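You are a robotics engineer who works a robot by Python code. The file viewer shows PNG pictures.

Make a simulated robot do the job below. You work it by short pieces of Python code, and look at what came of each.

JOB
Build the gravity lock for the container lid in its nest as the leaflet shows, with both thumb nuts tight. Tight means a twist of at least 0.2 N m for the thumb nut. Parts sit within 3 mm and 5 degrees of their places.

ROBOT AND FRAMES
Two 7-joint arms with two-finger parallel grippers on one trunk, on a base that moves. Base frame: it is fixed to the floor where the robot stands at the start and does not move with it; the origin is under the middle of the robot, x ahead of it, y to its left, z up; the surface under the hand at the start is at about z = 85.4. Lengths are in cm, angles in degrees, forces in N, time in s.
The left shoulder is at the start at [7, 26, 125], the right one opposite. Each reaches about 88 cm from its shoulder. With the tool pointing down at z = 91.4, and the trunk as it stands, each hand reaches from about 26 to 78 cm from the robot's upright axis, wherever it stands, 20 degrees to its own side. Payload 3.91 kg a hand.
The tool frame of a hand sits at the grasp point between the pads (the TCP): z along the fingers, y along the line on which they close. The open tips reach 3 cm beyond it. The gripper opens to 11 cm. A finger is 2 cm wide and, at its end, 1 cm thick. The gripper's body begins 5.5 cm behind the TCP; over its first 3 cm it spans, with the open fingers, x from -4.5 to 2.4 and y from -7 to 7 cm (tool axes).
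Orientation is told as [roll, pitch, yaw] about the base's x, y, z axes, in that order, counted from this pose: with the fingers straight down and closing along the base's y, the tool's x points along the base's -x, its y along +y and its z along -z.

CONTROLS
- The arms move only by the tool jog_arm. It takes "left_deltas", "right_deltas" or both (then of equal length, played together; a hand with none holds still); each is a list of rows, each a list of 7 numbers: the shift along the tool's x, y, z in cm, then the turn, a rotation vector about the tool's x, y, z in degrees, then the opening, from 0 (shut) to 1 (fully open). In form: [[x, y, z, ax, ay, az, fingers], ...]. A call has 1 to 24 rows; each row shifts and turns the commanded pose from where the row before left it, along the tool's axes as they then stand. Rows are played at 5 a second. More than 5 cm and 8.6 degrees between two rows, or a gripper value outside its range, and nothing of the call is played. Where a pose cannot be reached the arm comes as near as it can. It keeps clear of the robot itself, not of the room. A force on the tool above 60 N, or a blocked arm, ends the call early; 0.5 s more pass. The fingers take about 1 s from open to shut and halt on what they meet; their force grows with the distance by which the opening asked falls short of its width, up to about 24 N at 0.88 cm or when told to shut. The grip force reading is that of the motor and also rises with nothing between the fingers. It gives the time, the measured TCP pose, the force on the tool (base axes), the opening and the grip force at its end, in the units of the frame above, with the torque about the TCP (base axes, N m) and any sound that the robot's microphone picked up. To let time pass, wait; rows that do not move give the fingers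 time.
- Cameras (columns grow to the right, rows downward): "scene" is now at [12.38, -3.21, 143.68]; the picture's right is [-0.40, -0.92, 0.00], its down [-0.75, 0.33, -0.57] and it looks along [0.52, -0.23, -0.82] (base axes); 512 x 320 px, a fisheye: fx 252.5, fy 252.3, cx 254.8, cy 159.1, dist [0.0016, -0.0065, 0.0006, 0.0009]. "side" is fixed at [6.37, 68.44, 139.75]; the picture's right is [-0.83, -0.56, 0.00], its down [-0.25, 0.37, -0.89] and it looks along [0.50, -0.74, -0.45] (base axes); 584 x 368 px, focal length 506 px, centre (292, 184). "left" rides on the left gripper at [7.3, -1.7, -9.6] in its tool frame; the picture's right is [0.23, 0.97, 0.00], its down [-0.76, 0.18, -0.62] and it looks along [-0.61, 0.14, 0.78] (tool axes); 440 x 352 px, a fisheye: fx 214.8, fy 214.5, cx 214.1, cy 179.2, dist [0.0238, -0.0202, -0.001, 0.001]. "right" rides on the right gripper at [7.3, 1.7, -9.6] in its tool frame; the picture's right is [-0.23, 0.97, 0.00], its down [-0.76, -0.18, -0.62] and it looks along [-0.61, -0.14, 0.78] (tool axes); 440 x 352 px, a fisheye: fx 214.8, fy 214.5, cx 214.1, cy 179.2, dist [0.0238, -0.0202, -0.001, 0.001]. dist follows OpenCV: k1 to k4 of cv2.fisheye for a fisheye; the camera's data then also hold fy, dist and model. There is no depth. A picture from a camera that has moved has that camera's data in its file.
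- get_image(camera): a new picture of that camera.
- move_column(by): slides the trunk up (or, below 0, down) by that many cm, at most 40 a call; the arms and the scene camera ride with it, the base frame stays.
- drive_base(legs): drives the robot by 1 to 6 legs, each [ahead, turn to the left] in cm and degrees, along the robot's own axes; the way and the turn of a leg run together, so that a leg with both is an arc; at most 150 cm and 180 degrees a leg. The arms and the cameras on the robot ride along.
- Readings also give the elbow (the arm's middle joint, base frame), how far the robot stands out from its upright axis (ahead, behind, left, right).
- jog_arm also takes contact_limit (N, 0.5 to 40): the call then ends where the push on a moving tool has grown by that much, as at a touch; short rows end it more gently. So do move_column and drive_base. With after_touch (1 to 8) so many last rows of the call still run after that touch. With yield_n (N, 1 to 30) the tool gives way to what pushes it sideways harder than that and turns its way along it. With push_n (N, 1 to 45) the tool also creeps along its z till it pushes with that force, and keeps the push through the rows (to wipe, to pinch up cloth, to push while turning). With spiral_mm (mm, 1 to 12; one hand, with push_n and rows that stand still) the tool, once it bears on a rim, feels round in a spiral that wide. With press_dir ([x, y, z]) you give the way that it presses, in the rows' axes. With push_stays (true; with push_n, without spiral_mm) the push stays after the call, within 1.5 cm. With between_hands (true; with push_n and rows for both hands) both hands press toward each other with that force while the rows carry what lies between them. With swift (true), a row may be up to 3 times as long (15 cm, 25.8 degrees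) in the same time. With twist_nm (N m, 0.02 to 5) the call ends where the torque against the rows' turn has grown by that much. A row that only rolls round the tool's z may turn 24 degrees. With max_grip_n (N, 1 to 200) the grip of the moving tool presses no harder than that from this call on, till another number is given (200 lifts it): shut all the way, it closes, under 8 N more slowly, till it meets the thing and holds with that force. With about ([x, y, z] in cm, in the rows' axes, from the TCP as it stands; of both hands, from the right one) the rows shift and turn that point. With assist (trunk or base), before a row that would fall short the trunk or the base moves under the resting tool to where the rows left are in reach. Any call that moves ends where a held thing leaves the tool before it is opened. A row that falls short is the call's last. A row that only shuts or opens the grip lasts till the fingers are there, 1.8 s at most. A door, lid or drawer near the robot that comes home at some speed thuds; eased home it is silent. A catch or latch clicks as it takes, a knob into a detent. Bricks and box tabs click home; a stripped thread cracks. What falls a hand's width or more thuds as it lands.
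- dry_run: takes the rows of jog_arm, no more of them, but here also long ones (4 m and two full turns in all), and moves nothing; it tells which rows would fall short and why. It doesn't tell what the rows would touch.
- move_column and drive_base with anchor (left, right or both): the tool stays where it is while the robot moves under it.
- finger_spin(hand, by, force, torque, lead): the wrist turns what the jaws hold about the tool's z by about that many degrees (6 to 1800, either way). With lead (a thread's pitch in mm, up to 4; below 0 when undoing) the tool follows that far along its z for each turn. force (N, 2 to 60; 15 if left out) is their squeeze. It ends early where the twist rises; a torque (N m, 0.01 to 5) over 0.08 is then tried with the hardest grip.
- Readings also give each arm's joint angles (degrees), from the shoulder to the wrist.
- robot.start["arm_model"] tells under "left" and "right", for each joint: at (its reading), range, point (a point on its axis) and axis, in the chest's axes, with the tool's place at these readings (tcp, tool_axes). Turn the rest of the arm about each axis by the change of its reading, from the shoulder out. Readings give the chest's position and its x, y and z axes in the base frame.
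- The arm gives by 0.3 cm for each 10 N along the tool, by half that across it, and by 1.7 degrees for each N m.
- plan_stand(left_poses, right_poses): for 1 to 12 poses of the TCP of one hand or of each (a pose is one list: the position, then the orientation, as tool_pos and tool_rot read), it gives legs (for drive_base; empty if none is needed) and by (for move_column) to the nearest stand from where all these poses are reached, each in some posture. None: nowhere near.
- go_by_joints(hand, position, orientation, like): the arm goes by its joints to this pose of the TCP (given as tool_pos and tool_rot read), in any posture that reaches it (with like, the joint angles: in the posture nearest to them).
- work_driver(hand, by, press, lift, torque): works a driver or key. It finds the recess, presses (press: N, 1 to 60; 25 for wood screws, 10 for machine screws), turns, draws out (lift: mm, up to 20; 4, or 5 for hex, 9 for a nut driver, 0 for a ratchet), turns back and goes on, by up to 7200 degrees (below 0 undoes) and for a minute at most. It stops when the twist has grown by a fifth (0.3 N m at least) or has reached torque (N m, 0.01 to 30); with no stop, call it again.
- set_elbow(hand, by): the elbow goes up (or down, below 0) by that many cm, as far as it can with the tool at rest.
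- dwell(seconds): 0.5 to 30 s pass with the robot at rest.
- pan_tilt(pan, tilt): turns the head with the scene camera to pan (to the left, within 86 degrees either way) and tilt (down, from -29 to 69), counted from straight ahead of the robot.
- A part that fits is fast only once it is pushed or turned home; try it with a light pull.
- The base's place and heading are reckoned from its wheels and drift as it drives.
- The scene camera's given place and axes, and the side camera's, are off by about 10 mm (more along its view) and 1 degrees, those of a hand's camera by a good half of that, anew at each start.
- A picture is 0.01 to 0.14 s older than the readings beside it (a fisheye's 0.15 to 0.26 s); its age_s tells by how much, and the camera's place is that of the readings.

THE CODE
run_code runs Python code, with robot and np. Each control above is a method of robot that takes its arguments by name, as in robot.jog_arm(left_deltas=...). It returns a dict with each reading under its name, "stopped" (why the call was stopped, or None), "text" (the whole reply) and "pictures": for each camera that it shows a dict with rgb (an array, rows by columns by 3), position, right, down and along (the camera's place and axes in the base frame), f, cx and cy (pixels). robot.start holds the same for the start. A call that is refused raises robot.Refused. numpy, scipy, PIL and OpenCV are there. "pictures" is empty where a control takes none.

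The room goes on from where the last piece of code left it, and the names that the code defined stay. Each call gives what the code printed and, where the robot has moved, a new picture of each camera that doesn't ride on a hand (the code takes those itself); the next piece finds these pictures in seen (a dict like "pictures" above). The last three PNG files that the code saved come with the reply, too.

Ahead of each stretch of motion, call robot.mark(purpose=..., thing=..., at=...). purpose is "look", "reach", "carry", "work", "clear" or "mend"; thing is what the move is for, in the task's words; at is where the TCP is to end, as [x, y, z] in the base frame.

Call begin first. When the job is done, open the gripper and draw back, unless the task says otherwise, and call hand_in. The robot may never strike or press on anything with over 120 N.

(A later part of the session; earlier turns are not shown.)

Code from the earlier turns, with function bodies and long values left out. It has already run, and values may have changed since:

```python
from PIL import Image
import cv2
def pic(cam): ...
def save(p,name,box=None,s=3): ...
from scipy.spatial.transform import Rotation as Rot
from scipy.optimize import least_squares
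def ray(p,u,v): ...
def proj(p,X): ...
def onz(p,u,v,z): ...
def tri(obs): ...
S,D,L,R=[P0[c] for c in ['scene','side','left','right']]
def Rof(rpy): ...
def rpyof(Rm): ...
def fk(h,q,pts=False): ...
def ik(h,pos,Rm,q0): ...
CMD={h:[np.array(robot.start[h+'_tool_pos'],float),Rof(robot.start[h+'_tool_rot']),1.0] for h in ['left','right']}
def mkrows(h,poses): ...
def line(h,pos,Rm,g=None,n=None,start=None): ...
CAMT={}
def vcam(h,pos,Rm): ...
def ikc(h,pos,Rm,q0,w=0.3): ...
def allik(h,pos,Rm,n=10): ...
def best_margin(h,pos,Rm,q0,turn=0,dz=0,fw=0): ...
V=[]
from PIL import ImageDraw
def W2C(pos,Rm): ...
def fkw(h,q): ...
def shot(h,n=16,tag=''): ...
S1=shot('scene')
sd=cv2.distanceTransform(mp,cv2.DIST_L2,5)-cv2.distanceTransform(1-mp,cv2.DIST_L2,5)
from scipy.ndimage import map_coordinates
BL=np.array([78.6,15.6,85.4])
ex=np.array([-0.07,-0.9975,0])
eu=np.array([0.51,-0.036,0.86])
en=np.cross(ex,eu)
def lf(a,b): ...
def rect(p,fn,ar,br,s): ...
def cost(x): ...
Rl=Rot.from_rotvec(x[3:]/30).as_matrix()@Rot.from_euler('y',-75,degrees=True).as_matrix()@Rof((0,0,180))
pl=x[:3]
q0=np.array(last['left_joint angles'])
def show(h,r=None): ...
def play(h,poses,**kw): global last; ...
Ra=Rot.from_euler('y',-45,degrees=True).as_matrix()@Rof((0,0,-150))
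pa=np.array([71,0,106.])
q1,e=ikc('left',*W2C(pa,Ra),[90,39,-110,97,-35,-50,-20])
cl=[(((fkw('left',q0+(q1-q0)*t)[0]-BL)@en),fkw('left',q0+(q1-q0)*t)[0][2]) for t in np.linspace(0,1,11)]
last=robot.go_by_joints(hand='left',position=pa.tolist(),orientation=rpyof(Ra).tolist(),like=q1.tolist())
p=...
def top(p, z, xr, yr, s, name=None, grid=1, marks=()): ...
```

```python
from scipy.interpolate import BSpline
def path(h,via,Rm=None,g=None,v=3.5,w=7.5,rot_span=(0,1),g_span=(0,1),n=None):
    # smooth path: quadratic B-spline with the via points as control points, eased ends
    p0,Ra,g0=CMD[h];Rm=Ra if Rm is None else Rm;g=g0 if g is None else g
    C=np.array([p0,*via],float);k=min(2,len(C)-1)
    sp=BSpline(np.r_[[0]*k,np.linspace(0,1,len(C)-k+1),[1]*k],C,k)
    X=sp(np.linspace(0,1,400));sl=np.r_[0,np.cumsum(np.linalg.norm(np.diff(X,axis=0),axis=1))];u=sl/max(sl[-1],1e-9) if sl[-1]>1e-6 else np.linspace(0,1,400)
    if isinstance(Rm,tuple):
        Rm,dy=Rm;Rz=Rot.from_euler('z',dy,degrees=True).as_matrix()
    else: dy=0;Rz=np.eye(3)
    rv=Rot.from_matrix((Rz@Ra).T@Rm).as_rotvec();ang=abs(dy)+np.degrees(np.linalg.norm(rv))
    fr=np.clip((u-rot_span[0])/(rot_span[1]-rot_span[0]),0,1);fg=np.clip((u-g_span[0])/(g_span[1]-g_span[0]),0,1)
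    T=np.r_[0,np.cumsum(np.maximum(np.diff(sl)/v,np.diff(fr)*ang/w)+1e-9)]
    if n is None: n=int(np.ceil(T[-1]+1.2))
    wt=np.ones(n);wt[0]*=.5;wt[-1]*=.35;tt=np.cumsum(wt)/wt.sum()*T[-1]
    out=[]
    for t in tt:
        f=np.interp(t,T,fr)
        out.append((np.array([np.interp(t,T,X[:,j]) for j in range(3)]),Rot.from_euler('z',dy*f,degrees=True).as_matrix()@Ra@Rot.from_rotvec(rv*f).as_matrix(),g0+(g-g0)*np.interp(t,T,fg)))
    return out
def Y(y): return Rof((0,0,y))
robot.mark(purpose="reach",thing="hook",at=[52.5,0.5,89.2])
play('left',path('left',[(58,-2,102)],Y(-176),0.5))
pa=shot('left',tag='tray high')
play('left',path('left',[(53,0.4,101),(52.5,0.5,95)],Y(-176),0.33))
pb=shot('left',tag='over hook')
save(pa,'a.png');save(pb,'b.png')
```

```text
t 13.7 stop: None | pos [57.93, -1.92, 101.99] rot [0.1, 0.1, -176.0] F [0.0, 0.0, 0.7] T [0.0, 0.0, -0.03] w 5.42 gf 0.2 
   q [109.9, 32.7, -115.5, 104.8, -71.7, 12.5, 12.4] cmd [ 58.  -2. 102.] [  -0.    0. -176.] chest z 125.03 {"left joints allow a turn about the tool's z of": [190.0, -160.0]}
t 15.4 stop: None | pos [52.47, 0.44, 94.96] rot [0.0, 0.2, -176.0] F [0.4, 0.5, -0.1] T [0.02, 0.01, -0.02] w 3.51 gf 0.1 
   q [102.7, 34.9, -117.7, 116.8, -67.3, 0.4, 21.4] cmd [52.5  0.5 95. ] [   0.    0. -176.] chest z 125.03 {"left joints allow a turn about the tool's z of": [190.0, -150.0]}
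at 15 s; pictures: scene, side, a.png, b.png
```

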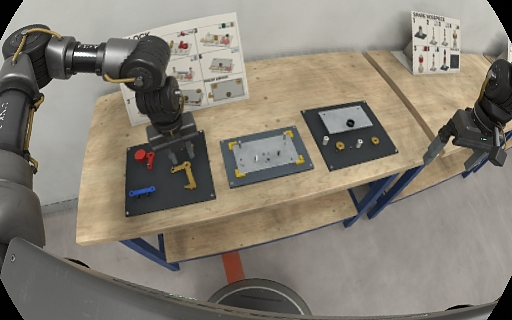

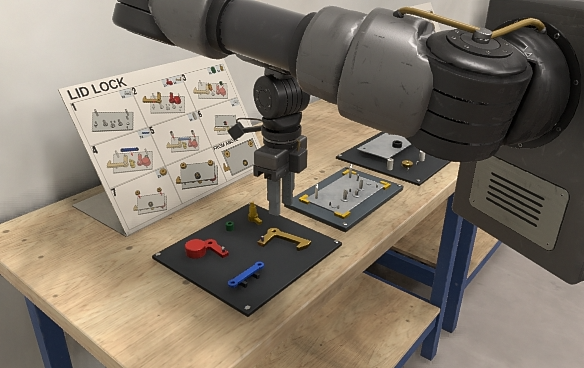

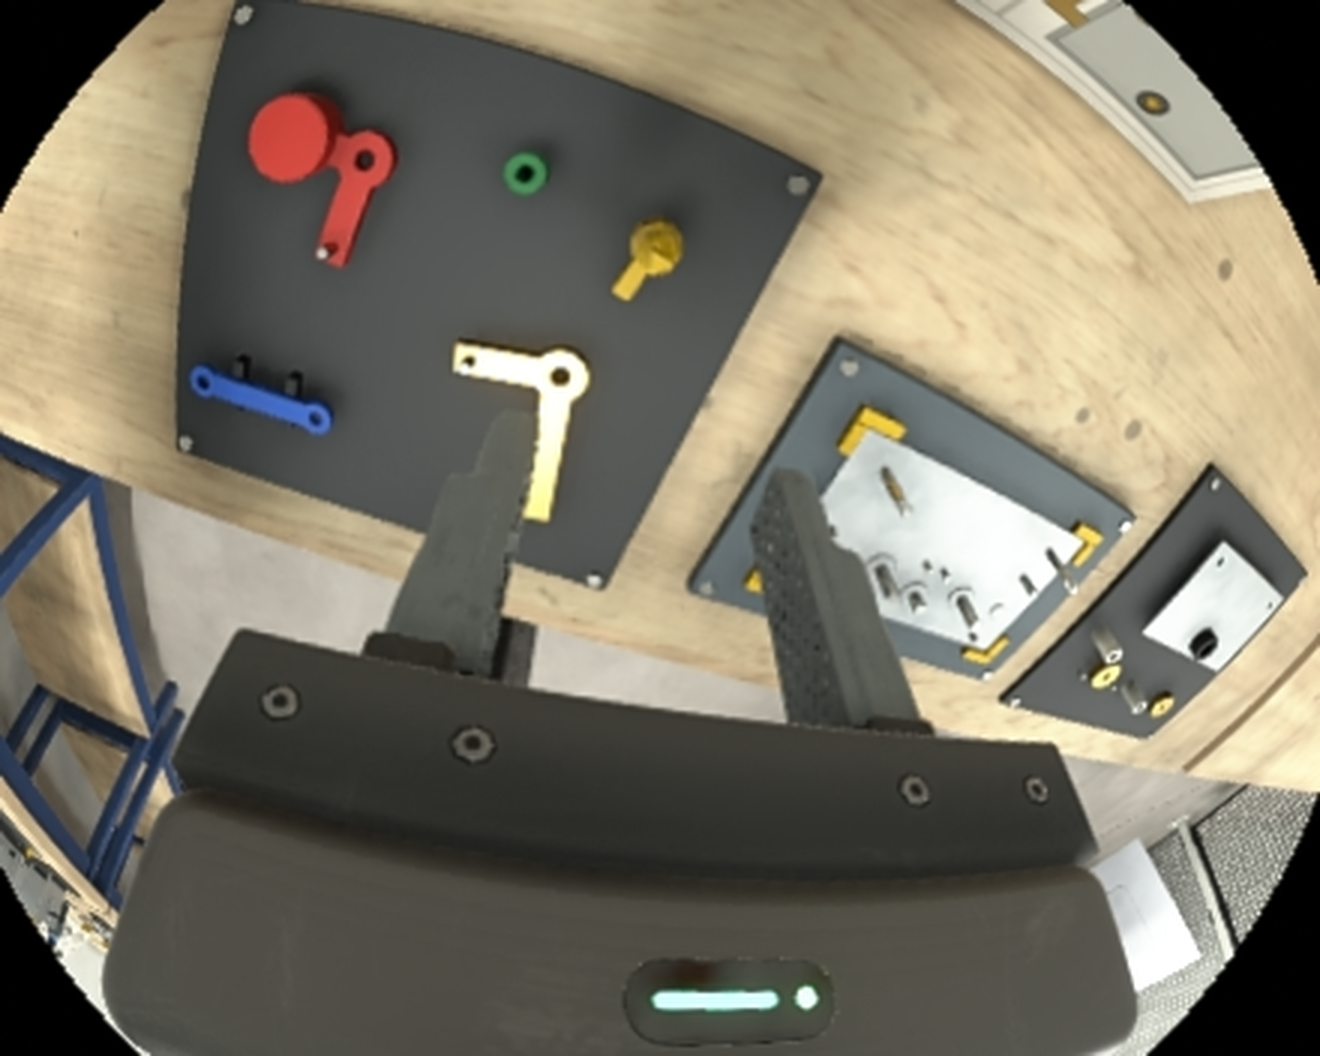

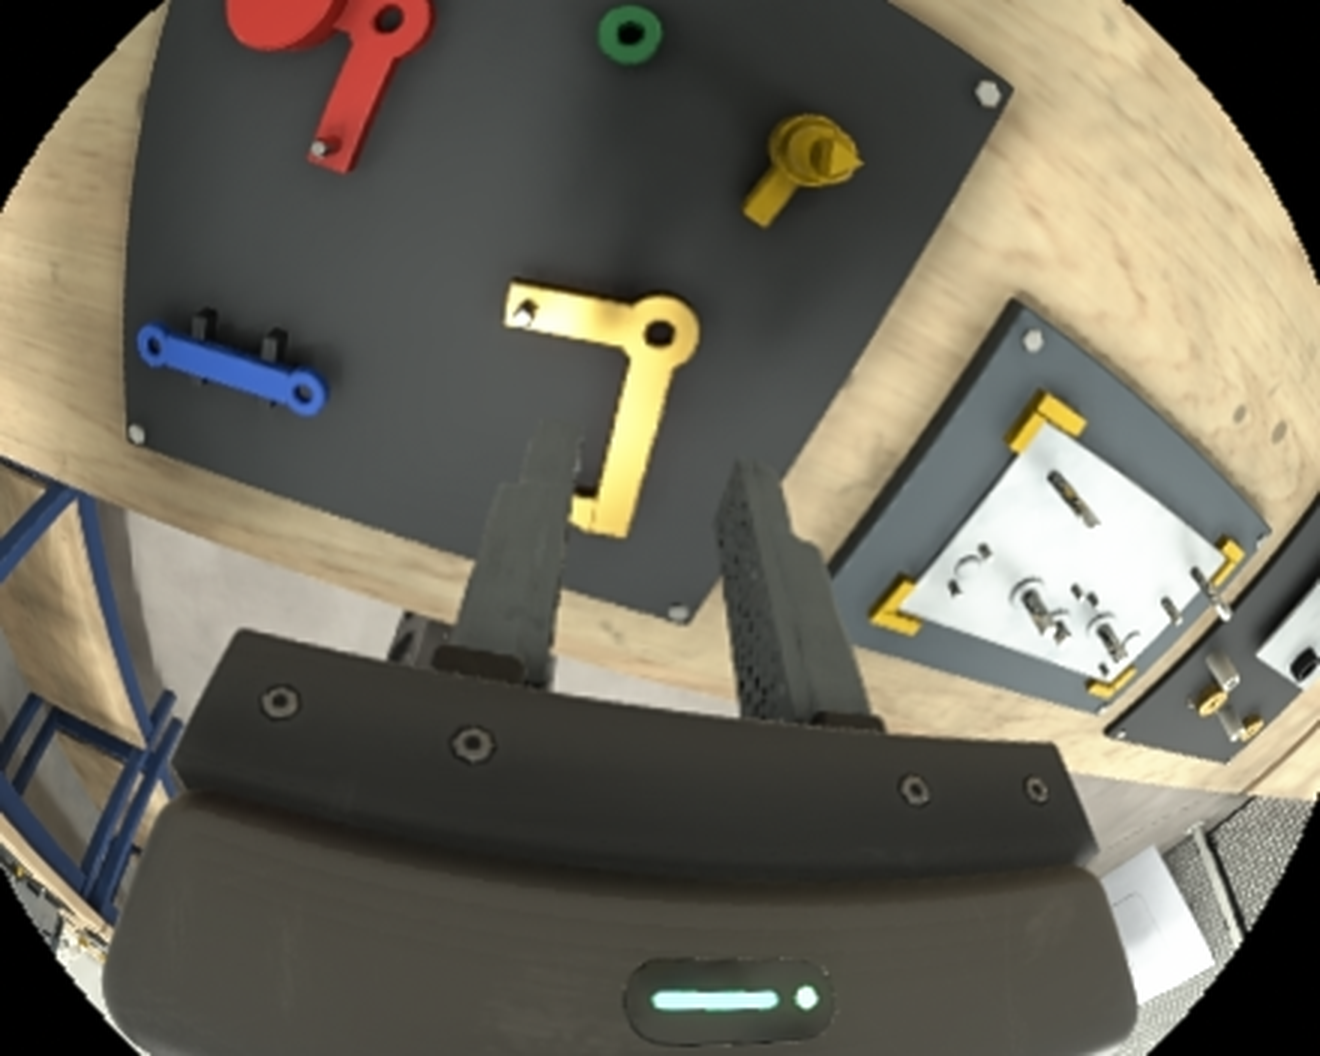

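```python
L['img']=L['rgb'].astype(np.float32);L['h']='left';L['rd']=robot.start;R['img']=R['rgb'].astype(np.float32);R['h']='right';R['rd']=robot.start
def Mof(p):
    M=np.stack([p['right'],p['down'],p['along']],1);U,_,Vt=np.linalg.svd(M);return U@Vt
for p in [L]+[v for v in V if v['h']=='left']:
    t=np.array(p['rd']['left_tool_pos']);Rm=Rof(p['rd']['left_tool_rot'])
    print(Rm.T@(p['position']-t),Rot.from_matrix(Rm.T@Mof(p)@CAMT['left'][1].T).as_rotvec(degrees=True))
CAL={'left':np.zeros(6),'right':np.zeros(6)}
def cal(p,c=None,d=None):
    c=CAL[p['h']] if c is None else c
    M=Mof(p);Rt=M@CAMT[p['h']][1].T   # tool axes
    pos=p['position']+Rt@c[:3];M2=Rot.from_rotvec(Rt@np.radians(c[3:6])).as_matrix()@M
    if d is not None:
        pos=pos+d[:3];M2=Rot.from_rotvec(np.radians(d[3:])).as_matrix()@M2
    return dict(p,position=pos,right=M2[:,0],down=M2[:,1],along=M2[:,2])
def samp(p,X):
    uv=proj(p,X)
    return np.stack([map_coordinates(p['img'][...,k],[uv[...,1],uv[...,0]],order=3,mode='nearest') for k in range(3)],-1)
def circ(p,X,r,w=None,ang=(0,360),fixr=False,it=3):
    X=np.array(X,float);w=w or 0.4*r
    a=np.radians(np.linspace(ang[0],ang[1],48,endpoint=False));U=np.stack([np.cos(a),np.sin(a),0*a],-1)
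    for k in range(it):
        rr=np.linspace(r-w,r+w,41);I=samp(p,X+U[:,None]*rr[None,:,None])
        G=np.linalg.norm(np.gradient(I,axis=1),axis=2);j=G.argmax(1)
        pts=X[:2]+U[:,:2]*rr[j][:,None];ok=(j>0)&(j<40)
        s=least_squares(lambda x:np.r_[np.linalg.norm(pts[ok]-x[:2],axis=1)-(r if fixr else x[2]),0.01*(x[2]-r)],[X[0],X[1],r],loss='cauchy',f_scale=0.03)
        X[:2]=s.x[:2];r=s.x[2];w=max(w*0.75,0.12)
    return X,r,np.median(np.abs(s.fun))
# hand-picked features: name:(z,r,{view:(u3,v3)})
VV={'L':L,0:V[0],2:V[2],3:V[3],4:V[4],5:V[5]}
F={'b1':(86.1,.4,{0:(706,366),4:(243,14)}),
'b2':(86.1,.4,{4:(798,185),5:(988,94),'L':(81,421)}),
'b3':(86.1,.4,{0:(280,134),4:(594,580),5:(678,611),'L':(70,183)}),
'b4':(86.1,.4,{0:(655,28),4:(185,443),5:(136,434),'L':(317,216)}),
'n1':(86.7,.4,{0:(283,371),4:(849,368),5:(1033,340),'L':(33,355)}),
'n4':(86.7,.4,{0:(217,193),4:(705,587),'L':(24,206)}),
'hook':(86.5,.45,{0:(394,259),4:(560,376),5:(659,333),'L':(109,317)}),
'red':(86.5,.45,{0:(573,317),4:(366,160),5:(388,19),'L':(210,410)}),
'green':(87.3,.35,{0:(482,356),4:(525,174),5:(630,34)}),
'l1':(87.3,.33,{0:(637,114),4:(203,381),5:(153,345),'L':(276,285)}),
'l2':(87.3,.33,{0:(525,134),4:(315,418),5:(304,393),'L':(201,270)})}
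OBS={}
for n,(z,r,o) in F.items():
    OBS[n]={}
    for k,(u,v) in o.items():
        p=VV[k];u,v=(u+.5)/3-.5,(v+.5)/3-.5
        X,rr,e=circ(p,onz(p,u,v,z),r);OBS[n][k]=proj(p,X)
        print(n,k,X,round(rr,2),round(e,3),proj(p,X)-[u,v])
```

```text
[ 7.35 -1.81 -9.38] [ 0. -0.  0.]
[ 7.34 -1.67 -9.52] [ 0.05 -0.06  0.13]
[ 7.12 -1.5  -9.41] [ 0.09 -0.05  0.04]
[ 7.07 -1.51 -9.4 ] [ 0.   -0.03  0.03]
[ 7.29 -1.52 -9.46] [ 0.1  -0.16 -0.11]
[ 7.22 -1.51 -9.57] [ 0.09 -0.17  0.03]
b1 0 [67.96 17.82 86.1 ] 0.39 0.006 [ 0.03 -0.27]
b1 4 [66.34 17.01 86.1 ] 0.41 0.012 [-0.11  0.17]
b2 4 [63.97 -6.41 86.1 ] 0.39 0.017 [-0.07 -0.11]
b2 5 [63.82 -6.46 86.1 ] 0.38 0.006 [-0.04 -0.28]
b2 L [65.08 -5.39 86.1 ] 0.26 0.013 [ 0.42 -0.32]
b3 0 [43.86 -3.78 86.1 ] 0.37 0.018 [-0.29 -0.18]
b3 4 [42.25 -4.24 86.1 ] 0.34 0.013 [-0.08  0.02]
b3 5 [42.24 -4.34 86.1 ] 0.38 0.012 [-0.03  0.5 ]
b3 L [43.4  -2.99 86.1 ] 0.37 0.012 [-0.21  0.24]
b4 0 [46.21 19.91 86.1 ] 0.41 0.017 [-0.01  0.19]
b4 4 [44.73 19.37 86.1 ] 0.4 0.017 [-0.1   0.06]
b4 5 [44.64 19.15 86.1 ] 0.42 0.006 [ 0.05 -0.07]
b4 L [45.85 20.45 86.1 ] 0.36 0.018 [-0.34 -0.37]
n1 0 [ 59.21 -11.01  86.7 ] 0.35 0.012 [-0.22  0.13]
n1 4 [ 57.67 -11.41  86.7 ] 0.33 0.013 [0.27 0.02]
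n1 5 [ 57.51 -11.38  86.7 ] 0.36 0.016 [0.07 0.12]
n1 L [58.43 -9.99 86.7 ] 0.36 0.026 [ 0.27 -0.23]
n4 0 [45.32 -9.62 86.7 ] 0.33 0.011 [-0.22 -0.07]
n4 4 [43.96 -9.9  86.7 ] 0.34 0.026 [0.16 0.42]
n4 L [44.68 -8.66 86.7 ] 0.34 0.016 [ 0.07 -0.18]
hook 0 [54.97  0.52 86.5 ] 0.41 0.013 [-0.44  0.32]
hook 4 [53.37  0.12 86.5 ] 0.41 0.012 [0.05 0.12]
hook 5 [53.27  0.04 86.5 ] 0.45 0.012 [0.01 0.24]
hook L [54.54  1.05 86.5 ] 0.3 0.027 [-0.05  0.2 ]
red 0 [62.28 10.39 86.5 ] 0.4 0.012 [-0.02 -0.18]
red 4 [60.63  9.9  86.5 ] 0.43 0.007 [-0.59 -0.01]
red 5 [60.51  9.75 86.5 ] 0.43 0.012 [ 0.18 -0.13]
red L [61.99 10.79 86.5 ] 0.36 0.012 [-0.12  0.79]
green 0 [62.93  3.97 87.3 ] 0.27 0.011 [-0.14  0.23]
green 4 [61.41  3.42 87.3 ] 0.33 0.012 [-0.24 -0.14]
green 5 [61.23  3.3  87.3 ] 0.33 0.011 [ 0.11 -0.43]
l1 0 [51.   17.58 87.3 ] 0.33 0.012 [-0.2 -0.1]
l1 4 [49.52 16.94 87.3 ] 0.35 0.013 [-0.08  0.42]
l1 5 [49.5  16.66 87.3 ] 0.31 0.006 [0.2  0.21]
l1 L [50.6  18.14 87.3 ] 0.29 0.017 [0.07 0.03]
l2 0 [50.37 11.29 87.3 ] 0.33 0.016 [0.23 0.18]
l2 4 [48.93 10.71 87.3 ] 0.33 0.011 [-0.01  0.05]
l2 5 [48.87 10.52 87.3 ] 0.34 0.006 [-0.33  0.12]
l2 L [49.99 11.85 87.3 ] 0.31 0.006 [0.22 0.31]
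at 15 s; pictures: none, as the robot has not moved
```

```python
def patch(p,X,e1,e2,rad,s):
    g=np.arange(-rad*s,rad*s+.5)/s;a,b=np.meshgrid(g,g)
    uv=proj(p,X+a[...,None]*e1+b[...,None]*e2).astype(np.float32)
    return cv2.remap(p['img'],uv[...,0],uv[...,1],cv2.INTER_CUBIC),uv
def match(pr,pq,X,e1=np.array([1.,0,0]),e2=np.array([0,1.,0]),rad=1.5,srch=1.0,s=16,X2=None):
    X2=X if X2 is None else X2
    T,uvT=patch(pr,X,e1,e2,rad,s);Q,uvQ=patch(pq,X2,e1,e2,rad+srch,s)
    c=cv2.matchTemplate(Q,T,cv2.TM_CCOEFF_NORMED);j,i=np.unravel_index(c.argmax(),c.shape)
    if not(0<j<c.shape[0]-1 and 0<i<c.shape[1]-1): return None,0
    H=np.array([[c[j,i+1]+c[j,i-1]-2*c[j,i],(c[j+1,i+1]+c[j-1,i-1]-c[j+1,i-1]-c[j-1,i+1])/4],[0,c[j+1,i]+c[j-1,i]-2*c[j,i]]]);H[1,0]=H[0,1]
    d=-np.linalg.solve(H-1e-9*np.eye(2),[(c[j,i+1]-c[j,i-1])/2,(c[j+1,i]-c[j-1,i])/2]);m0=(c.shape[0]-1)/2
    return X2+e1*(i+d[0]-m0)/s+e2*(j+d[1]-m0)/s,c.max()
def BA(h,OBS,loose=(),sp=0.01,sr=0.02,verbose=True,fixed={},prior=None):
    names=[n for n in OBS if len(OBS[n])>=2 and n not in fixed];keys=sorted({k for n in OBS for k in OBS[n]},key=str)
    X0=np.array([tri([(cal(VV[k]),*uv) for k,uv in OBS[n].items()])[0] for n in names])
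    alln=names+[n for n in fixed if n in OBS];Xf=np.array([fixed[n] for n in alln[len(names):]]).reshape(-1,3)
    idx={k:[i for i,n in enumerate(alln) if k in OBS[n]] for k in keys};uv={k:np.array([OBS[alln[i]][k] for i in idx[k]]) for k in keys}
    def f(x,split=False):
        c=x[:6];d=x[6:6+6*len(keys)].reshape(-1,6);X=np.vstack([x[6+6*len(keys):].reshape(-1,3),Xf]);r=[];r2=[]
        for j,k in enumerate(keys):
            r.append(((proj(cal(VV[k],c,d[j]),X[idx[k]])-uv[k])/0.2).ravel())
            r2.append(d[j]/np.r_[[sp]*3,[sr]*3]/(15 if k in loose else 1))
        if split: return r,d,X
        return np.concatenate(r+r2+[c/0.7]+([prior(c)] if prior else []))
    s=least_squares(f,np.r_[CAL[h],np.zeros(6*len(keys)),X0.ravel()],loss='soft_l1',x_scale='jac',max_nfev=40)
    r,d,X=f(s.x,True);CAL[h]=s.x[:6]
    cov=np.linalg.inv(s.jac.T@s.jac);print('cal',CAL[h].round(3).tolist(),'sd',np.sqrt(np.diag(cov))[:6].round(3).tolist())
    if verbose:
        for j,k in enumerate(keys): print(k,len(idx[k]),'med px',np.median(np.abs(r[j])*.2).round(2),'max',(np.abs(r[j]).max()*.2).round(2),alln[idx[k][np.abs(r[j]).argmax()//2]],d[j])
    return dict(zip(alln,X))
XW=BA('left',OBS,loose=('L',))
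for n in XW: print(n,XW[n])
top(cal(V[0]),85.4,(40,80),(-40,30),18,'a.png',5)
top(cal(V[4]),85.4,(40,80),(-40,30),18,'b.png',5)
save(V[2],'c.png')
```

```text
cal [0.974, -0.59, -0.043, 0.045, 0.156, -1.477] sd [0.069, 0.068, 0.702, 0.115, 0.128, 0.266]
0 10 med px 0.07 max 0.45 n4 [ 0. -0. -0.  0. -0. -0.]
4 11 med px 0.07 max 0.37 n4 [ 0.   -0.    0.   -0.01 -0.    0.01]
5 9 med px 0.05 max 0.2 hook [-0.    0.   -0.    0.01  0.   -0.  ]
L 9 med px 0.08 max 0.29 n1 [-0.33  0.11 -0.07 -0.4   0.33  0.22]
b1 [66.94 18.21 85.45]
b2 [65.14 -5.87 85.7 ]
b3 [43.11 -4.21 85.78]
b4 [44.88 19.78 85.74]
n1 [ 58.79 -11.22  86.09]
n4 [ 44.74 -10.06  86.18]
hook [54.22  0.51 86.24]
red [61.32 10.59 86.22]
green [62.24  4.06 86.79]
l1 [49.78 17.53 86.81]
l2 [49.34 11.15 86.85]
at 15 s; pictures: a.png, b.png, c.png
```

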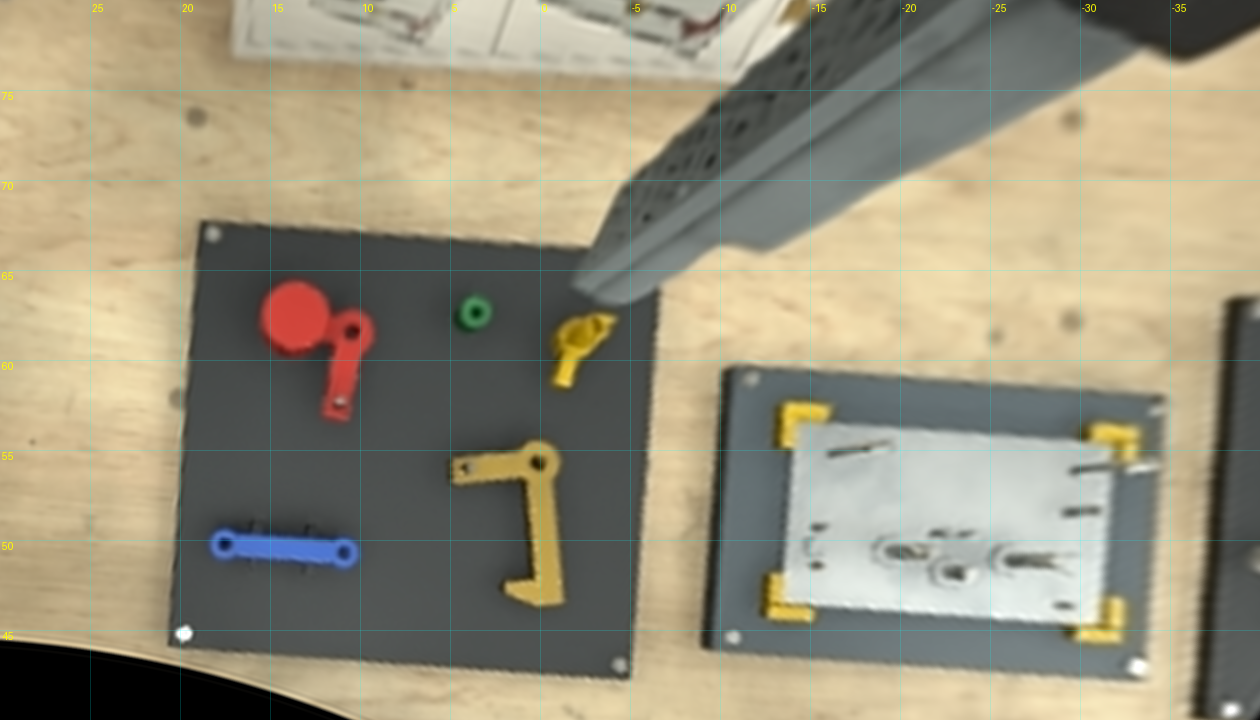

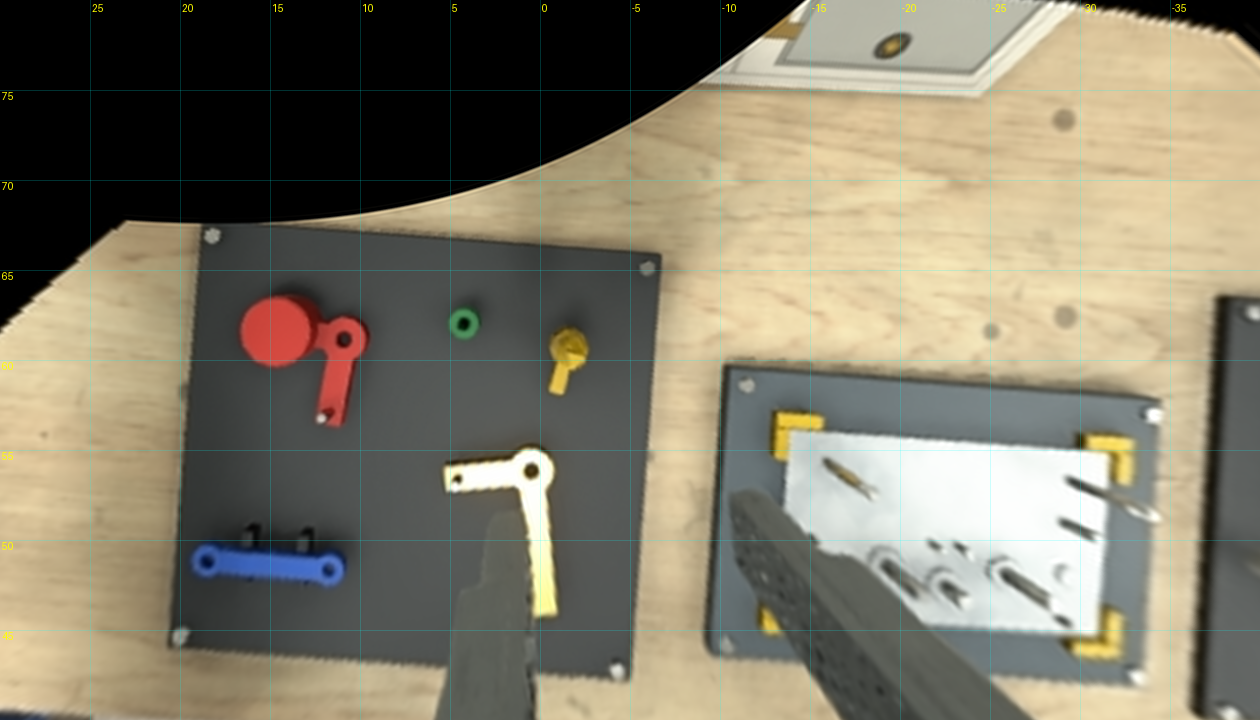

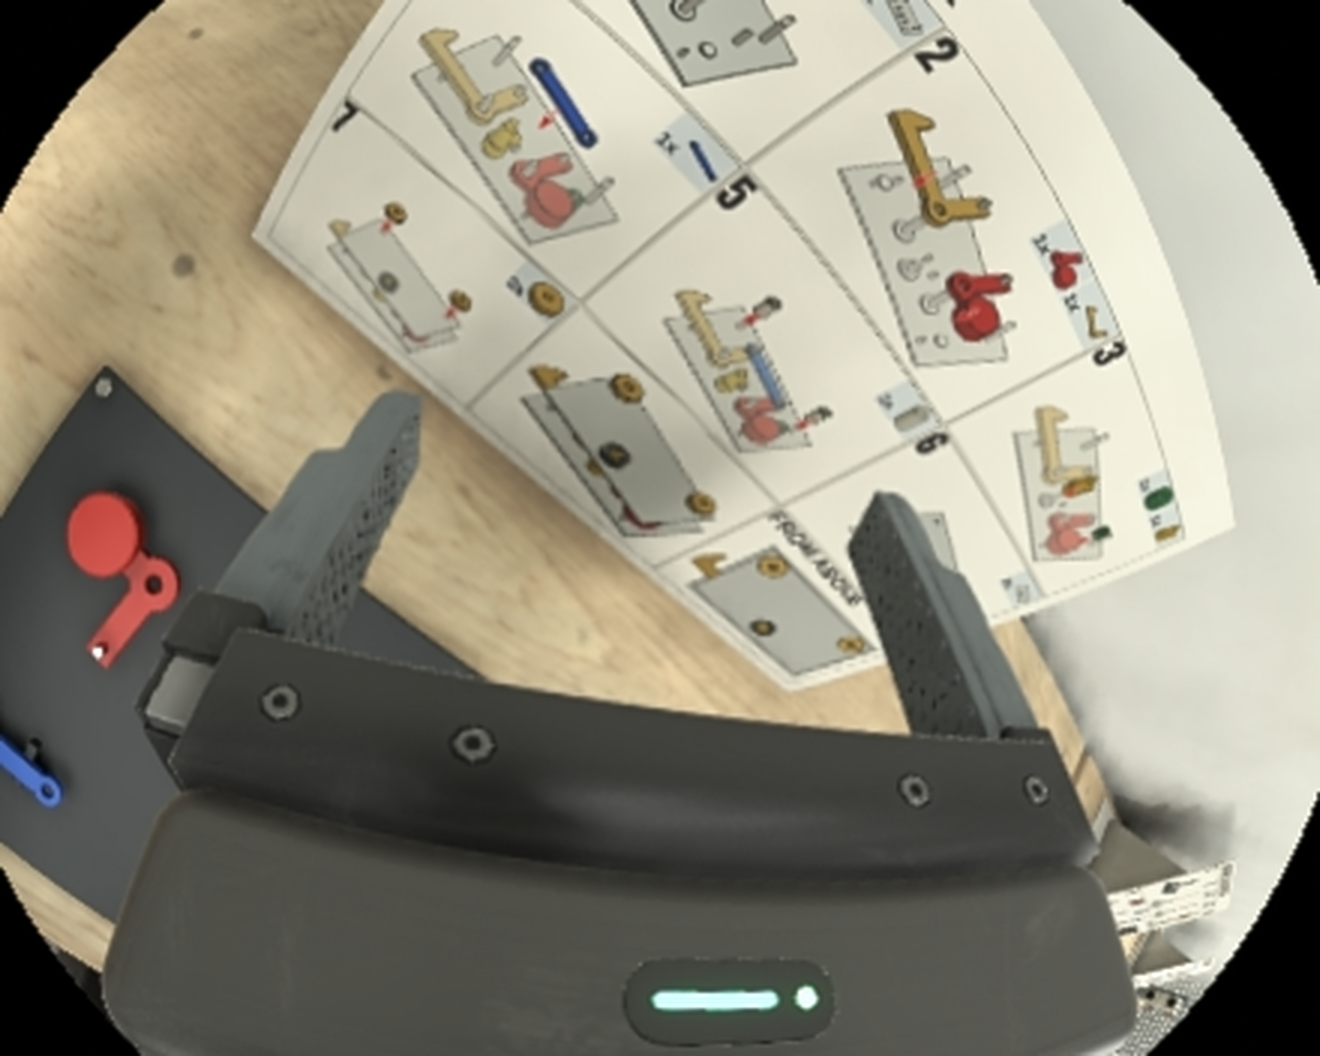

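```python
def add(n,k,X,r,**kw):
    p=cal(VV[k]);Xc,rr,e=circ(p,X,r,**kw);OBS.setdefault(n,{})[k]=proj(p,Xc);print(n,k,Xc,round(rr,2),round(e,3));return Xc
def px(k,u3,v3,z): return onz(cal(VV[k]),(u3+.5)/3-.5,(v3+.5)/3-.5,z)
add('b1',2,px(2,103,387,85.7),.4);add('red',2,px(2,154,584,86.2),.43);add('l2',2,px(2,48,792,86.8),.33)
for n,r,o in [('k1',.55,{0:(735,443),2:(183,265)}),('k2',.6,{4:(1133,429),5:(1280,432),0:(158,462)}),('k3',.45,{4:(1083,414),5:(1241,414),0:(181,443)})]:
    for k,uv in o.items(): add(n,k,px(k,*uv,84.9),r)
def free(p,uv): return (map_coordinates(sd,[uv[...,1].ravel()+200,uv[...,0].ravel()+200],order=1,mode='nearest')>2).all()
LP=[(17.5,6),(25,3.8),(20.2,2.5+0.3),(4.5,4.6),(12,7),(5.7,13.7),(8.5,13),(9.3,10),(6.2,10.6),(1.7,12),(14.2,15.6),(18.5,13),(24,11.6),(23,9.6),(20.4,10),(26,15.5),(28.3,15.6),(19,21.5),(22.5,21),(23.6,24.8),(28.4,24.8),(34.8,21),(38,19),(38,24.7),(16,22.4),(31,4.2)]
for i,(a,b) in enumerate(LP):
    uv3=proj(V[3],lf(a,b));p3=cal(V[3]);d=ray(p3,*uv3);X=p3['position']+d*((BL-[0.6,0,0]-p3['position'])@en)/(d@en)
    o={}
    p2=cal(V[2])
    if not free(p2,patch(p2,X,ex,eu,1.1,8)[1]): continue
    o[2]=proj(p2,X)
    for k in (3,0,'L'):
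        pk=cal(VV[k])
        if not free(pk,patch(pk,X,ex,eu,1.1,8)[1]): continue
        Xm,sc=match(p2,pk,X,ex,eu,1.1,1.2)
        if sc>0.85: o[k]=proj(pk,Xm)
    if len(o)>1: OBS['lf%d'%i]=o
XW=BA('left',OBS,loose=('L',))
for n in XW:
    if n[:2]!='lf': print(n,XW[n])
```

```text
b1 2 [67.4  17.78 85.7 ] 0.42 0.012
red 2 [61.61 10.33 86.2 ] 0.44 0.006
l2 2 [49.51 10.95 86.8 ] 0.36 0.008
k1 0 [73.79 19.1  84.9 ] 0.56 0.022
k1 2 [74.31 18.58 84.9 ] 0.59 0.018
k2 4 [ 62.35 -29.74  84.9 ] 0.65 0.014
k2 5 [ 62.29 -29.85  84.9 ] 0.66 0.015
k2 0 [ 62.31 -30.09  84.9 ] 0.58 0.02
k3 4 [ 61.51 -25.54  84.9 ] 0.45 0.012
k3 5 [ 61.45 -25.61  84.9 ] 0.46 0.016
k3 0 [ 61.47 -25.82  84.9 ] 0.4 0.024
cal [0.879, -0.596, -0.34, -0.182, 0.097, -0.512] sd [0.048, 0.04, 0.036, 0.066, 0.08, 0.075]
0 20 med px 0.06 max 0.35 n4 [-0.    0.   -0.    0.01  0.   -0.03]
2 29 med px 0.06 max 0.6 red [-0.03 -0.    0.   -0.15  0.03  0.1 ]
3 23 med px 0.05 max 0.17 lf1 [ 0.01 -0.   -0.    0.02 -0.01 -0.01]
4 13 med px 0.08 max 0.93 b1 [-0.01 -0.02  0.01 -0.07  0.01  0.  ]
5 11 med px 0.06 max 0.24 red [ 0.01  0.01 -0.    0.05 -0.01 -0.  ]
L 22 med px 0.06 max 0.45 b3 [ 0.05  0.25 -0.08 -0.41  0.2   0.15]
b1 [67.21 18.02 85.73]
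b2 [64.89 -6.02 85.99]
b3 [42.91 -3.96 86.12]
b4 [45.12 19.93 86.05]
n1 [ 58.44 -11.27  86.4 ]
n4 [44.4  -9.85 86.46]
hook [54.09  0.56 86.56]
red [61.36 10.49 86.56]
green [62.16  3.97 87.14]
l1 [49.97 17.6  87.12]
l2 [49.42 11.26 87.17]
k1 [74.23 18.77 84.88]
k2 [ 61.65 -30.09  85.18]
k3 [ 60.88 -25.85  85.15]
at 15 s; pictures: none, as the robot has not moved
```

```python
CAL={'left':np.r_[CAL['left'][:6],np.zeros(4)],'right':np.zeros(10)}
def cal(p,c=None,d=None):
    c=CAL[p['h']] if c is None else c
    M=Mof(p);Rt=M@CAMT[p['h']][1].T
    pos=p['position']+Rt@c[:3];M2=Rot.from_rotvec(Rt@np.radians(c[3:6])).as_matrix()@M
    if d is not None:
        pos=pos+d[:3];M2=Rot.from_rotvec(np.radians(d[3:])).as_matrix()@M2
    return dict(p,position=pos,right=M2[:,0],down=M2[:,1],along=M2[:,2],f=p['f']+c[6],fy=p['fy']+c[6]+c[9],cx=p['cx']+c[7],cy=p['cy']+c[8])
DV={}
def BA(h,OBS,loose=(),sp=0.01,sr=0.02,si=1.0,verbose=True,fixed={},prior=None,level=(),store=True):
    names=[n for n in OBS if len(OBS[n])>=2 and n not in fixed];alln=names+[n for n in fixed if n in OBS];keys=sorted({k for n in alln for k in OBS[n]},key=str)
    X0=np.array([tri([(cal(VV[k]),*uv) for k,uv in OBS[n].items()])[0] for n in names])
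    Xf=np.array([fixed[n] for n in alln[len(names):]]).reshape(-1,3);NC=10
    idx={k:[i for i,n in enumerate(alln) if k in OBS[n]] for k in keys};uv={k:np.array([OBS[alln[i]][k] for i in idx[k]]) for k in keys}
    lv=[[alln.index(n) for n in g if n in alln] for g in level]
    def f(x,split=False):
        c=x[:NC];d=x[NC:NC+6*len(keys)].reshape(-1,6);X=np.vstack([x[NC+6*len(keys):].reshape(-1,3),Xf]);r=[];r2=[]
        for j,k in enumerate(keys):
            r.append(((proj(cal(VV[k],c,d[j]),X[idx[k]])-uv[k])/0.15).ravel())
            r2.append(d[j]/(np.r_[.3,.3,.1,.2,.2,.3] if k in loose else np.r_[[sp]*3,[sr]*3]))
        if split: return r,d,X
        return np.concatenate(r+r2+[c[:6]/0.7,c[6:]/si]+[(X[g,2]-X[g,2].mean())/0.03 for g in lv]+([prior(c)] if prior else []))
    s=least_squares(f,np.r_[CAL[h],np.zeros(6*len(keys)),X0.ravel()],loss='soft_l1',x_scale='jac',max_nfev=40)
    r,d,X=f(s.x,True)
    if store:
        CAL[h]=s.x[:NC];DV.update(zip(keys,d))
    cov=np.linalg.inv(s.jac.T@s.jac);print('cost',round(s.cost,1),'cal',s.x[:NC].round(3).tolist(),'sd',np.sqrt(np.diag(cov))[:NC].round(2).tolist())
    if verbose:
        for j,k in enumerate(keys): print(k,len(idx[k]),'med px',np.median(np.abs(r[j])*.15).round(2),'max',(np.abs(r[j]).max()*.15).round(2),alln[idx[k][np.abs(r[j]).argmax()//2]],d[j])
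    return dict(zip(alln,X))
LV=[('b1','b2','b3','b4'),('k1','k2','k3'),('n1','n2','n3','n4')]
for sp,sr,si in [(.01,.02,2),(.05,.1,.01),(.1,.3,.01),(.1,.3,2)]:
    XW=BA('left',OBS,('L',),sp,sr,si,level=LV,store=False);print({n:XW[n].round(2).tolist() for n in ['b1','b2','b3','b4','k1','k2','hook']})
save(np.hstack([V[0]['rgb'][115:200,105:165],V[0]['rgb'][140:225,265:325]]),'a.png',s=11)
```

```text
cost 90.1 cal [0.804, -0.491, -0.366, -0.427, 0.269, -0.619, 0.118, 1.512, 0.061, -0.514] sd [0.06, 0.04, 0.07, 0.14, 0.18, 0.12, 0.44, 0.78, 0.61, 0.23]
0 20 med px 0.07 max 0.29 n4 [ 0.    0.   -0.    0.01 -0.   -0.09]
2 29 med px 0.03 max 0.31 b1 [-0.08  0.    0.   -0.17  0.03  0.14]
3 23 med px 0.04 max 0.13 lf22 [ 0.01 -0.   -0.    0.03 -0.01 -0.01]
4 13 med px 0.07 max 0.45 b1 [-0.01 -0.02  0.01 -0.04  0.02  0.01]
5 11 med px 0.06 max 0.15 hook [ 0.01  0.01 -0.01  0.15 -0.02  0.  ]
L 22 med px 0.07 max 0.43 n1 [-0.01  0.32 -0.05 -0.37  0.12  0.14]
{'b1': [67.18, 17.94, 85.9], 'b2': [64.88, -6.06, 85.96], 'b3': [42.8, -4.0, 86.0], 'b4': [45.06, 19.97, 85.98], 'k1': [74.18, 18.73, 84.97], 'k2': [61.55, -30.29, 84.98], 'hook': [54.04, 0.52, 86.47]}
cost 46.9 cal [0.748, -0.463, -0.444, 0.014, 0.416, -0.401, -0.0, 0.0, 0.0, -0.001] sd [0.06, 0.06, 0.08, 0.09, 0.09, 0.15, 0.01, 0.01, 0.01, 0.01]
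0 20 med px 0.05 max 0.28 n4 [ 0.02 -0.01 -0.02  0.03 -0.1  -0.09]
2 29 med px 0.02 max 0.21 b1 [-0.06  0.15 -0.01 -0.45  0.05  0.05]
3 23 med px 0.02 max 0.09 lf11 [ 0.02 -0.04  0.02  0.09 -0.06 -0.  ]
4 13 med px 0.09 max 0.45 n4 [-0.01 -0.04  0.05 -0.08  0.01  0.03]
5 11 med px 0.03 max 0.26 hook [ 0.01  0.02 -0.03  0.13 -0.06 -0.  ]
L 22 med px 0.05 max 0.41 n1 [ 0.02  0.3  -0.02 -0.22  0.06  0.13]
{'b1': [67.16, 17.95, 85.93], 'b2': [64.9, -6.11, 85.96], 'b3': [42.83, -4.01, 85.99], 'b4': [45.09, 20.0, 86.02], 'k1': [74.17, 18.75, 84.94], 'k2': [61.6, -30.43, 84.93], 'hook': [54.05, 0.51, 86.5]}
cost 37.4 cal [0.779, -0.447, -0.444, 0.067, 0.464, -0.477, -0.0, 0.0, 0.0, -0.0] sd [0.09, 0.1, 0.13, 0.15, 0.14, 0.27, 0.01, 0.01, 0.01, 0.01]
0 20 med px 0.05 max 0.25 n4 [ 0.01 -0.03 -0.03  0.02 -0.28 -0.1 ]
2 29 med px 0.02 max 0.23 b1 [-0.07  0.18 -0.   -0.52 -0.07  0.01]
3 23 med px 0.01 max 0.08 lf11 [ 0.03 -0.05  0.01  0.14 -0.21  0.03]
4 13 med px 0.08 max 0.42 n4 [-0.   -0.05  0.09 -0.14 -0.08  0.01]
5 11 med px 0.04 max 0.26 hook [ 0.02  0.   -0.02  0.08 -0.16 -0.02]
L 22 med px 0.05 max 0.37 n1 [ 0.02  0.31 -0.03 -0.2  -0.05  0.1 ]
{'b1': [67.23, 17.96, 85.9], 'b2': [65.0, -6.16, 85.93], 'b3': [42.91, -4.06, 85.94], 'b4': [45.14, 19.98, 85.97], 'k1': [74.25, 18.76, 84.92], 'k2': [61.72, -30.5, 84.91], 'hook': [54.13, 0.48, 86.48]}
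cost 36.2 cal [0.752, -0.411, -0.431, -0.119, 0.487, -0.571, -0.152, 0.872, 0.02, -0.343] sd [0.1, 0.1, 0.14, 0.23, 0.24, 0.28, 0.53, 0.87, 0.78, 0.25]
0 20 med px 0.06 max 0.26 n1 [ 0.02 -0.03 -0.03  0.01 -0.24 -0.12]
2 29 med px 0.02 max 0.25 b1 [-0.09  0.14  0.   -0.47 -0.12  0.03]
3 23 med px 0.01 max 0.08 lf11 [ 0.03 -0.05  0.02  0.12 -0.26  0.01]
4 13 med px 0.08 max 0.43 n4 [ 0.   -0.04  0.07 -0.15 -0.04  0.01]
5 11 med px 0.03 max 0.21 hook [ 0.02  0.01 -0.03  0.08 -0.13 -0.03]
L 22 med px 0.05 max 0.36 n1 [-0.02  0.3  -0.03 -0.19 -0.06  0.14]
{'b1': [67.24, 17.96, 85.89], 'b2': [64.98, -6.17, 85.91], 'b3': [42.84, -4.08, 85.93], 'b4': [45.1, 19.98, 85.95], 'k1': [74.27, 18.76, 84.91], 'k2': [61.68, -30.55, 84.89], 'hook': [54.1, 0.46, 86.45]}
at 15 s; pictures: a.png
```

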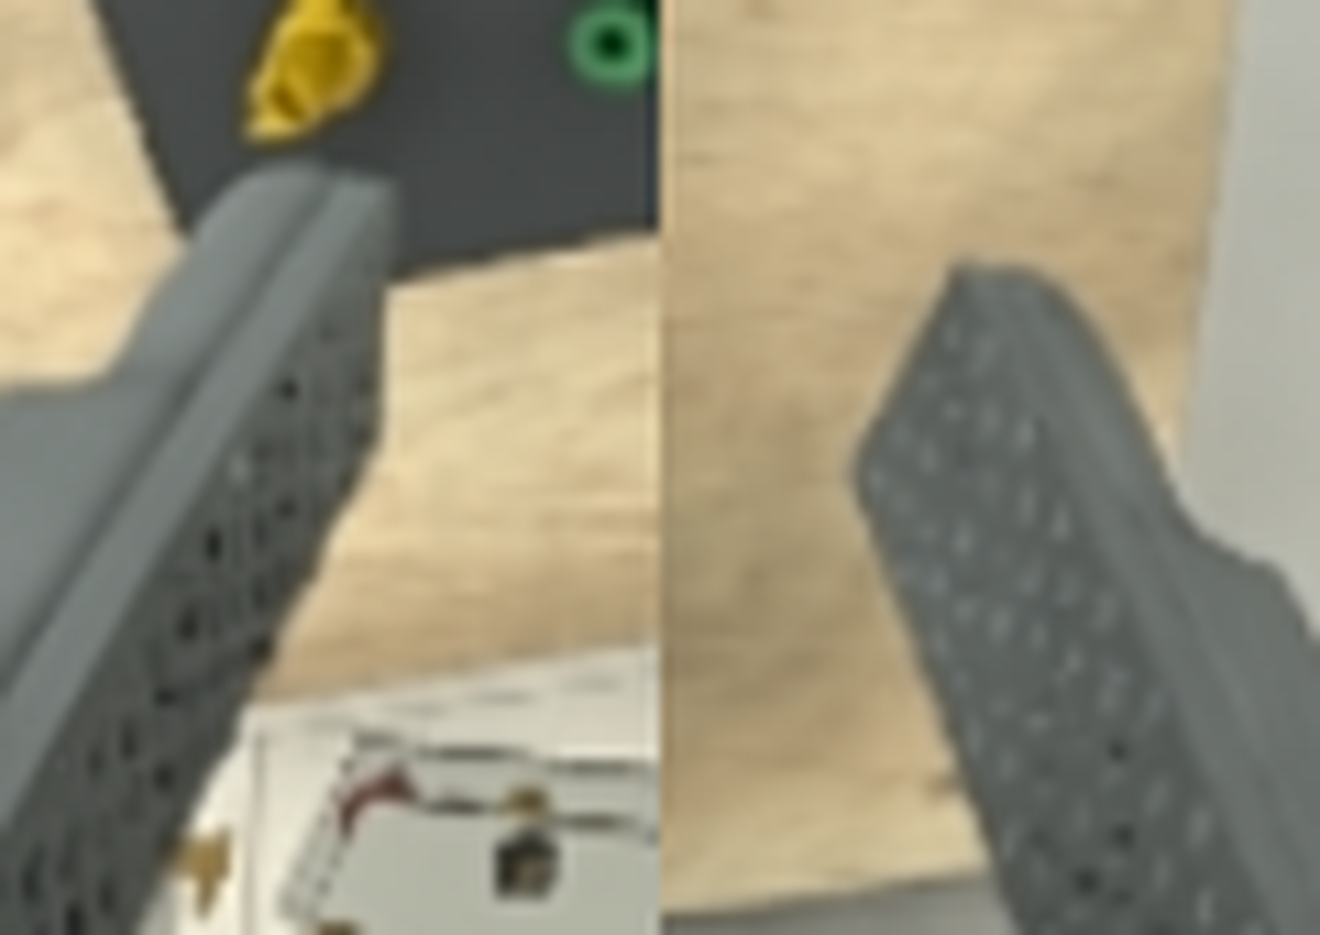

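```python
XW=BA('left',OBS,('L',),.04,.1,.01,level=LV,verbose=False)
CN={'left':np.array([7.27,-1.67,-9.6]),'right':np.array([7.27,1.67,-9.6])}
def tool(p):
    Rt=Mof(p)@CAMT[p['h']][1].T;return p['position']-Rt@CN[p['h']],Rt
def tcam(p):
    t,Rt=tool(p);q=cal(p)
    return dict(q,position=Rt.T@(q['position']-t),right=Rt.T@q['right'],down=Rt.T@q['down'],along=Rt.T@q['along'])
tc=tcam(V[0]);print(tc['position'])
for uv,y in [((140.4,130.9),-5.5),((139.2,155),-5.5),((291.3,163.3),5.5),((281.8,182.2),5.5)]:
    d=ray(tc,*uv);print(tc['position']+d*(y-tc['position'][1])/d[1],onz(tc,*uv,3))
for k in (0,2,3,4,5): print(tool(V[k])[0],rpyof(tool(V[k])[1]),V[k]['cmd'][0])
def cv(k): return cal(VV[k] if k in VV else V[k],None,DV.get(k))
top(cv(5),86.5,(44,66),(-6,18),48,'a.png',1)
print({n:XW[n].round(2).tolist() for n in XW if n[:2]!='lf'})
```

```text
cost 48.5 cal [0.753, -0.472, -0.438, 0.007, 0.399, -0.409, -0.0, 0.0, 0.0, -0.001] sd [0.06, 0.05, 0.07, 0.09, 0.1, 0.15, 0.01, 0.01, 0.01, 0.01]
[  8.02  -2.14 -10.04]
[ 1.23 -5.5   2.57] [ 0.99 -5.61  3.  ]
[-0.73 -5.5   2.6 ] [-1.01 -5.61  3.  ]
[1.06 5.5  2.75] [0.93 5.65 3.  ]
[-0.76  5.5   2.69] [-0.97  5.68  3.  ]
[ 57.69  16.16 116.33] [ -0.05   0.04 -27.93] [ 57.75  16.15 116.41]
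[ 71.08  -0.14 105.89] [  26.37   37.87 -141.07] [ 71.   0. 106.]
[ 76.85  -6.06 101.68] [  14.29   68.48 -168.21] [ 76.87  -5.95 101.75]
[ 57.94  -2.07 101.87] [   0.     -0.06 -175.89] [ 58.  -2. 102.]
[52.4   0.3  94.95] [  -0.09    0.03 -176.03] [52.5  0.5 95. ]
{'b1': [67.15, 17.96, 85.93], 'b2': [64.89, -6.1, 85.97], 'b3': [42.83, -4.0, 85.99], 'b4': [45.09, 20.0, 86.02], 'n1': [58.41, -11.36, 86.33], 'n4': [44.31, -9.96, 86.34], 'hook': [54.05, 0.52, 86.51], 'red': [61.36, 10.5, 86.56], 'green': [62.16, 3.94, 87.11], 'l1': [49.95, 17.64, 87.14], 'l2': [49.38, 11.27, 87.17], 'k1': [74.16, 18.75, 84.94], 'k2': [61.6, -30.41, 84.93], 'k3': [60.83, -26.11, 84.93]}
at 15 s; pictures: a.png
```

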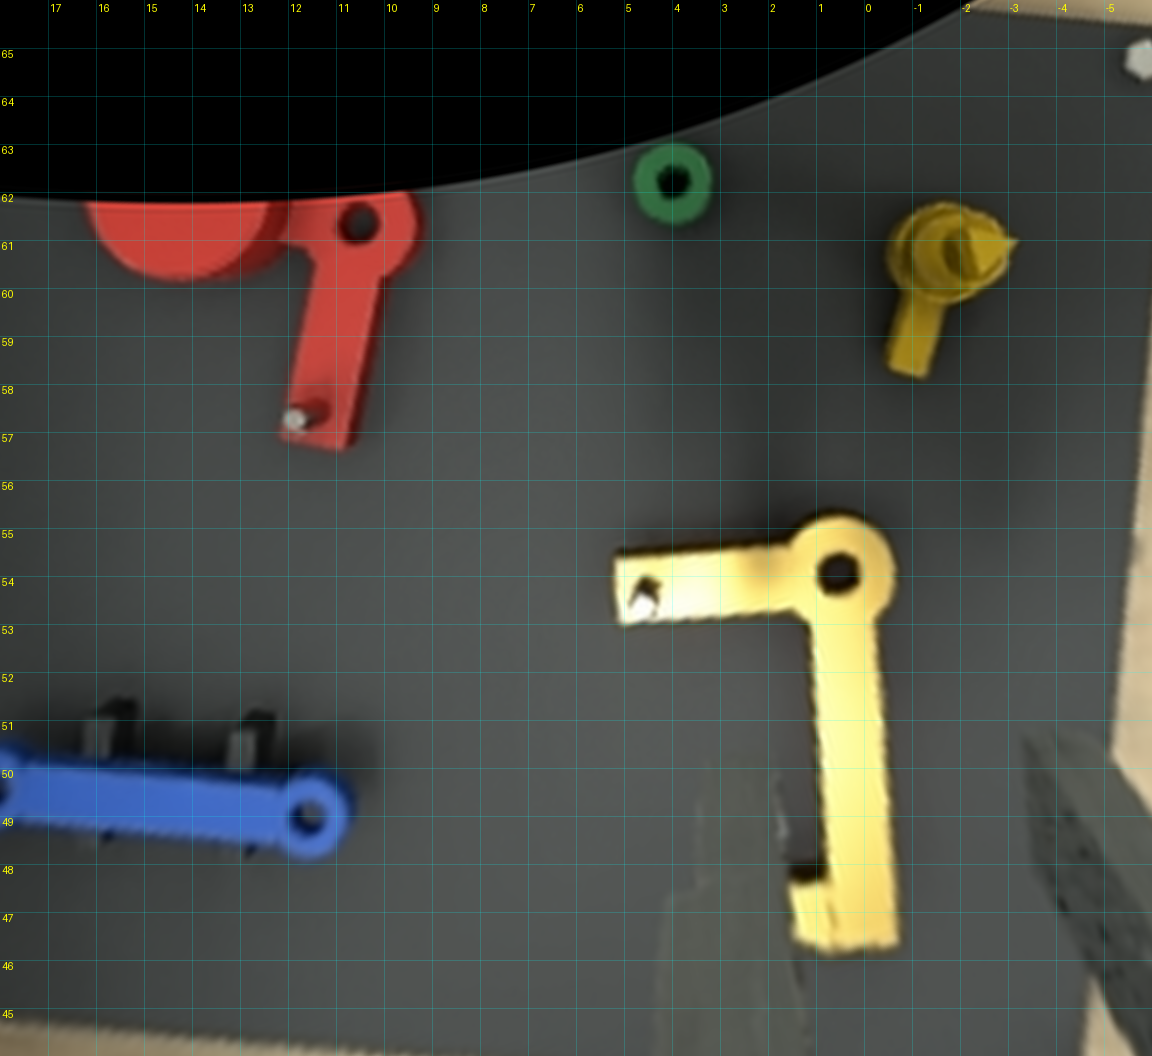

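```python
def sync(p):
    # express the commanded pose in the camera-derived frame
    t,Rt=tool(p);d=t-CMD[p['h']][0];print('tool',t,rpyof(Rt),'minus cmd',d);return d
CMD['left'][0]+=np.array([-0.08,-0.16,-0.07])
gp=np.array([51.71,0.35])
robot.mark(purpose="reach",thing="hook",at=[51.7,0.35,88.9])
play('left',path('left',[(*gp,93),(*gp,89.5)],Y(-175.9),0.26,v=2.0))
pa=shot('left',tag='hook astride');sync(pa)
save(pa,'a.png')
top(cal(pa),86.5,(45,58),(-5,8),70,'b.png',1,[(54.05,.52,.45)])
```

```text
t 16.7 stop: None | pos [51.79, 0.44, 89.45] rot [0.0, 0.0, -176.1] F [-0.1, -0.6, 0.1] T [0.0, 0.02, 0.01] w 2.79 gf 0.0 
   q [95.5, 33.7, -119.1, 114.0, -64.4, -6.0, 19.7] cmd [51.71  0.35 89.5 ] [   0.     0.  -175.9] chest z 125.03 {"left joints allow a turn about the tool's z of": [190.0, -150.0]}
tool [51.75  0.33 89.38] [  -0.17   -0.02 -176.06] minus cmd [ 0.04 -0.02 -0.12]
at 17 s; pictures: scene, side, a.png, b.png
```

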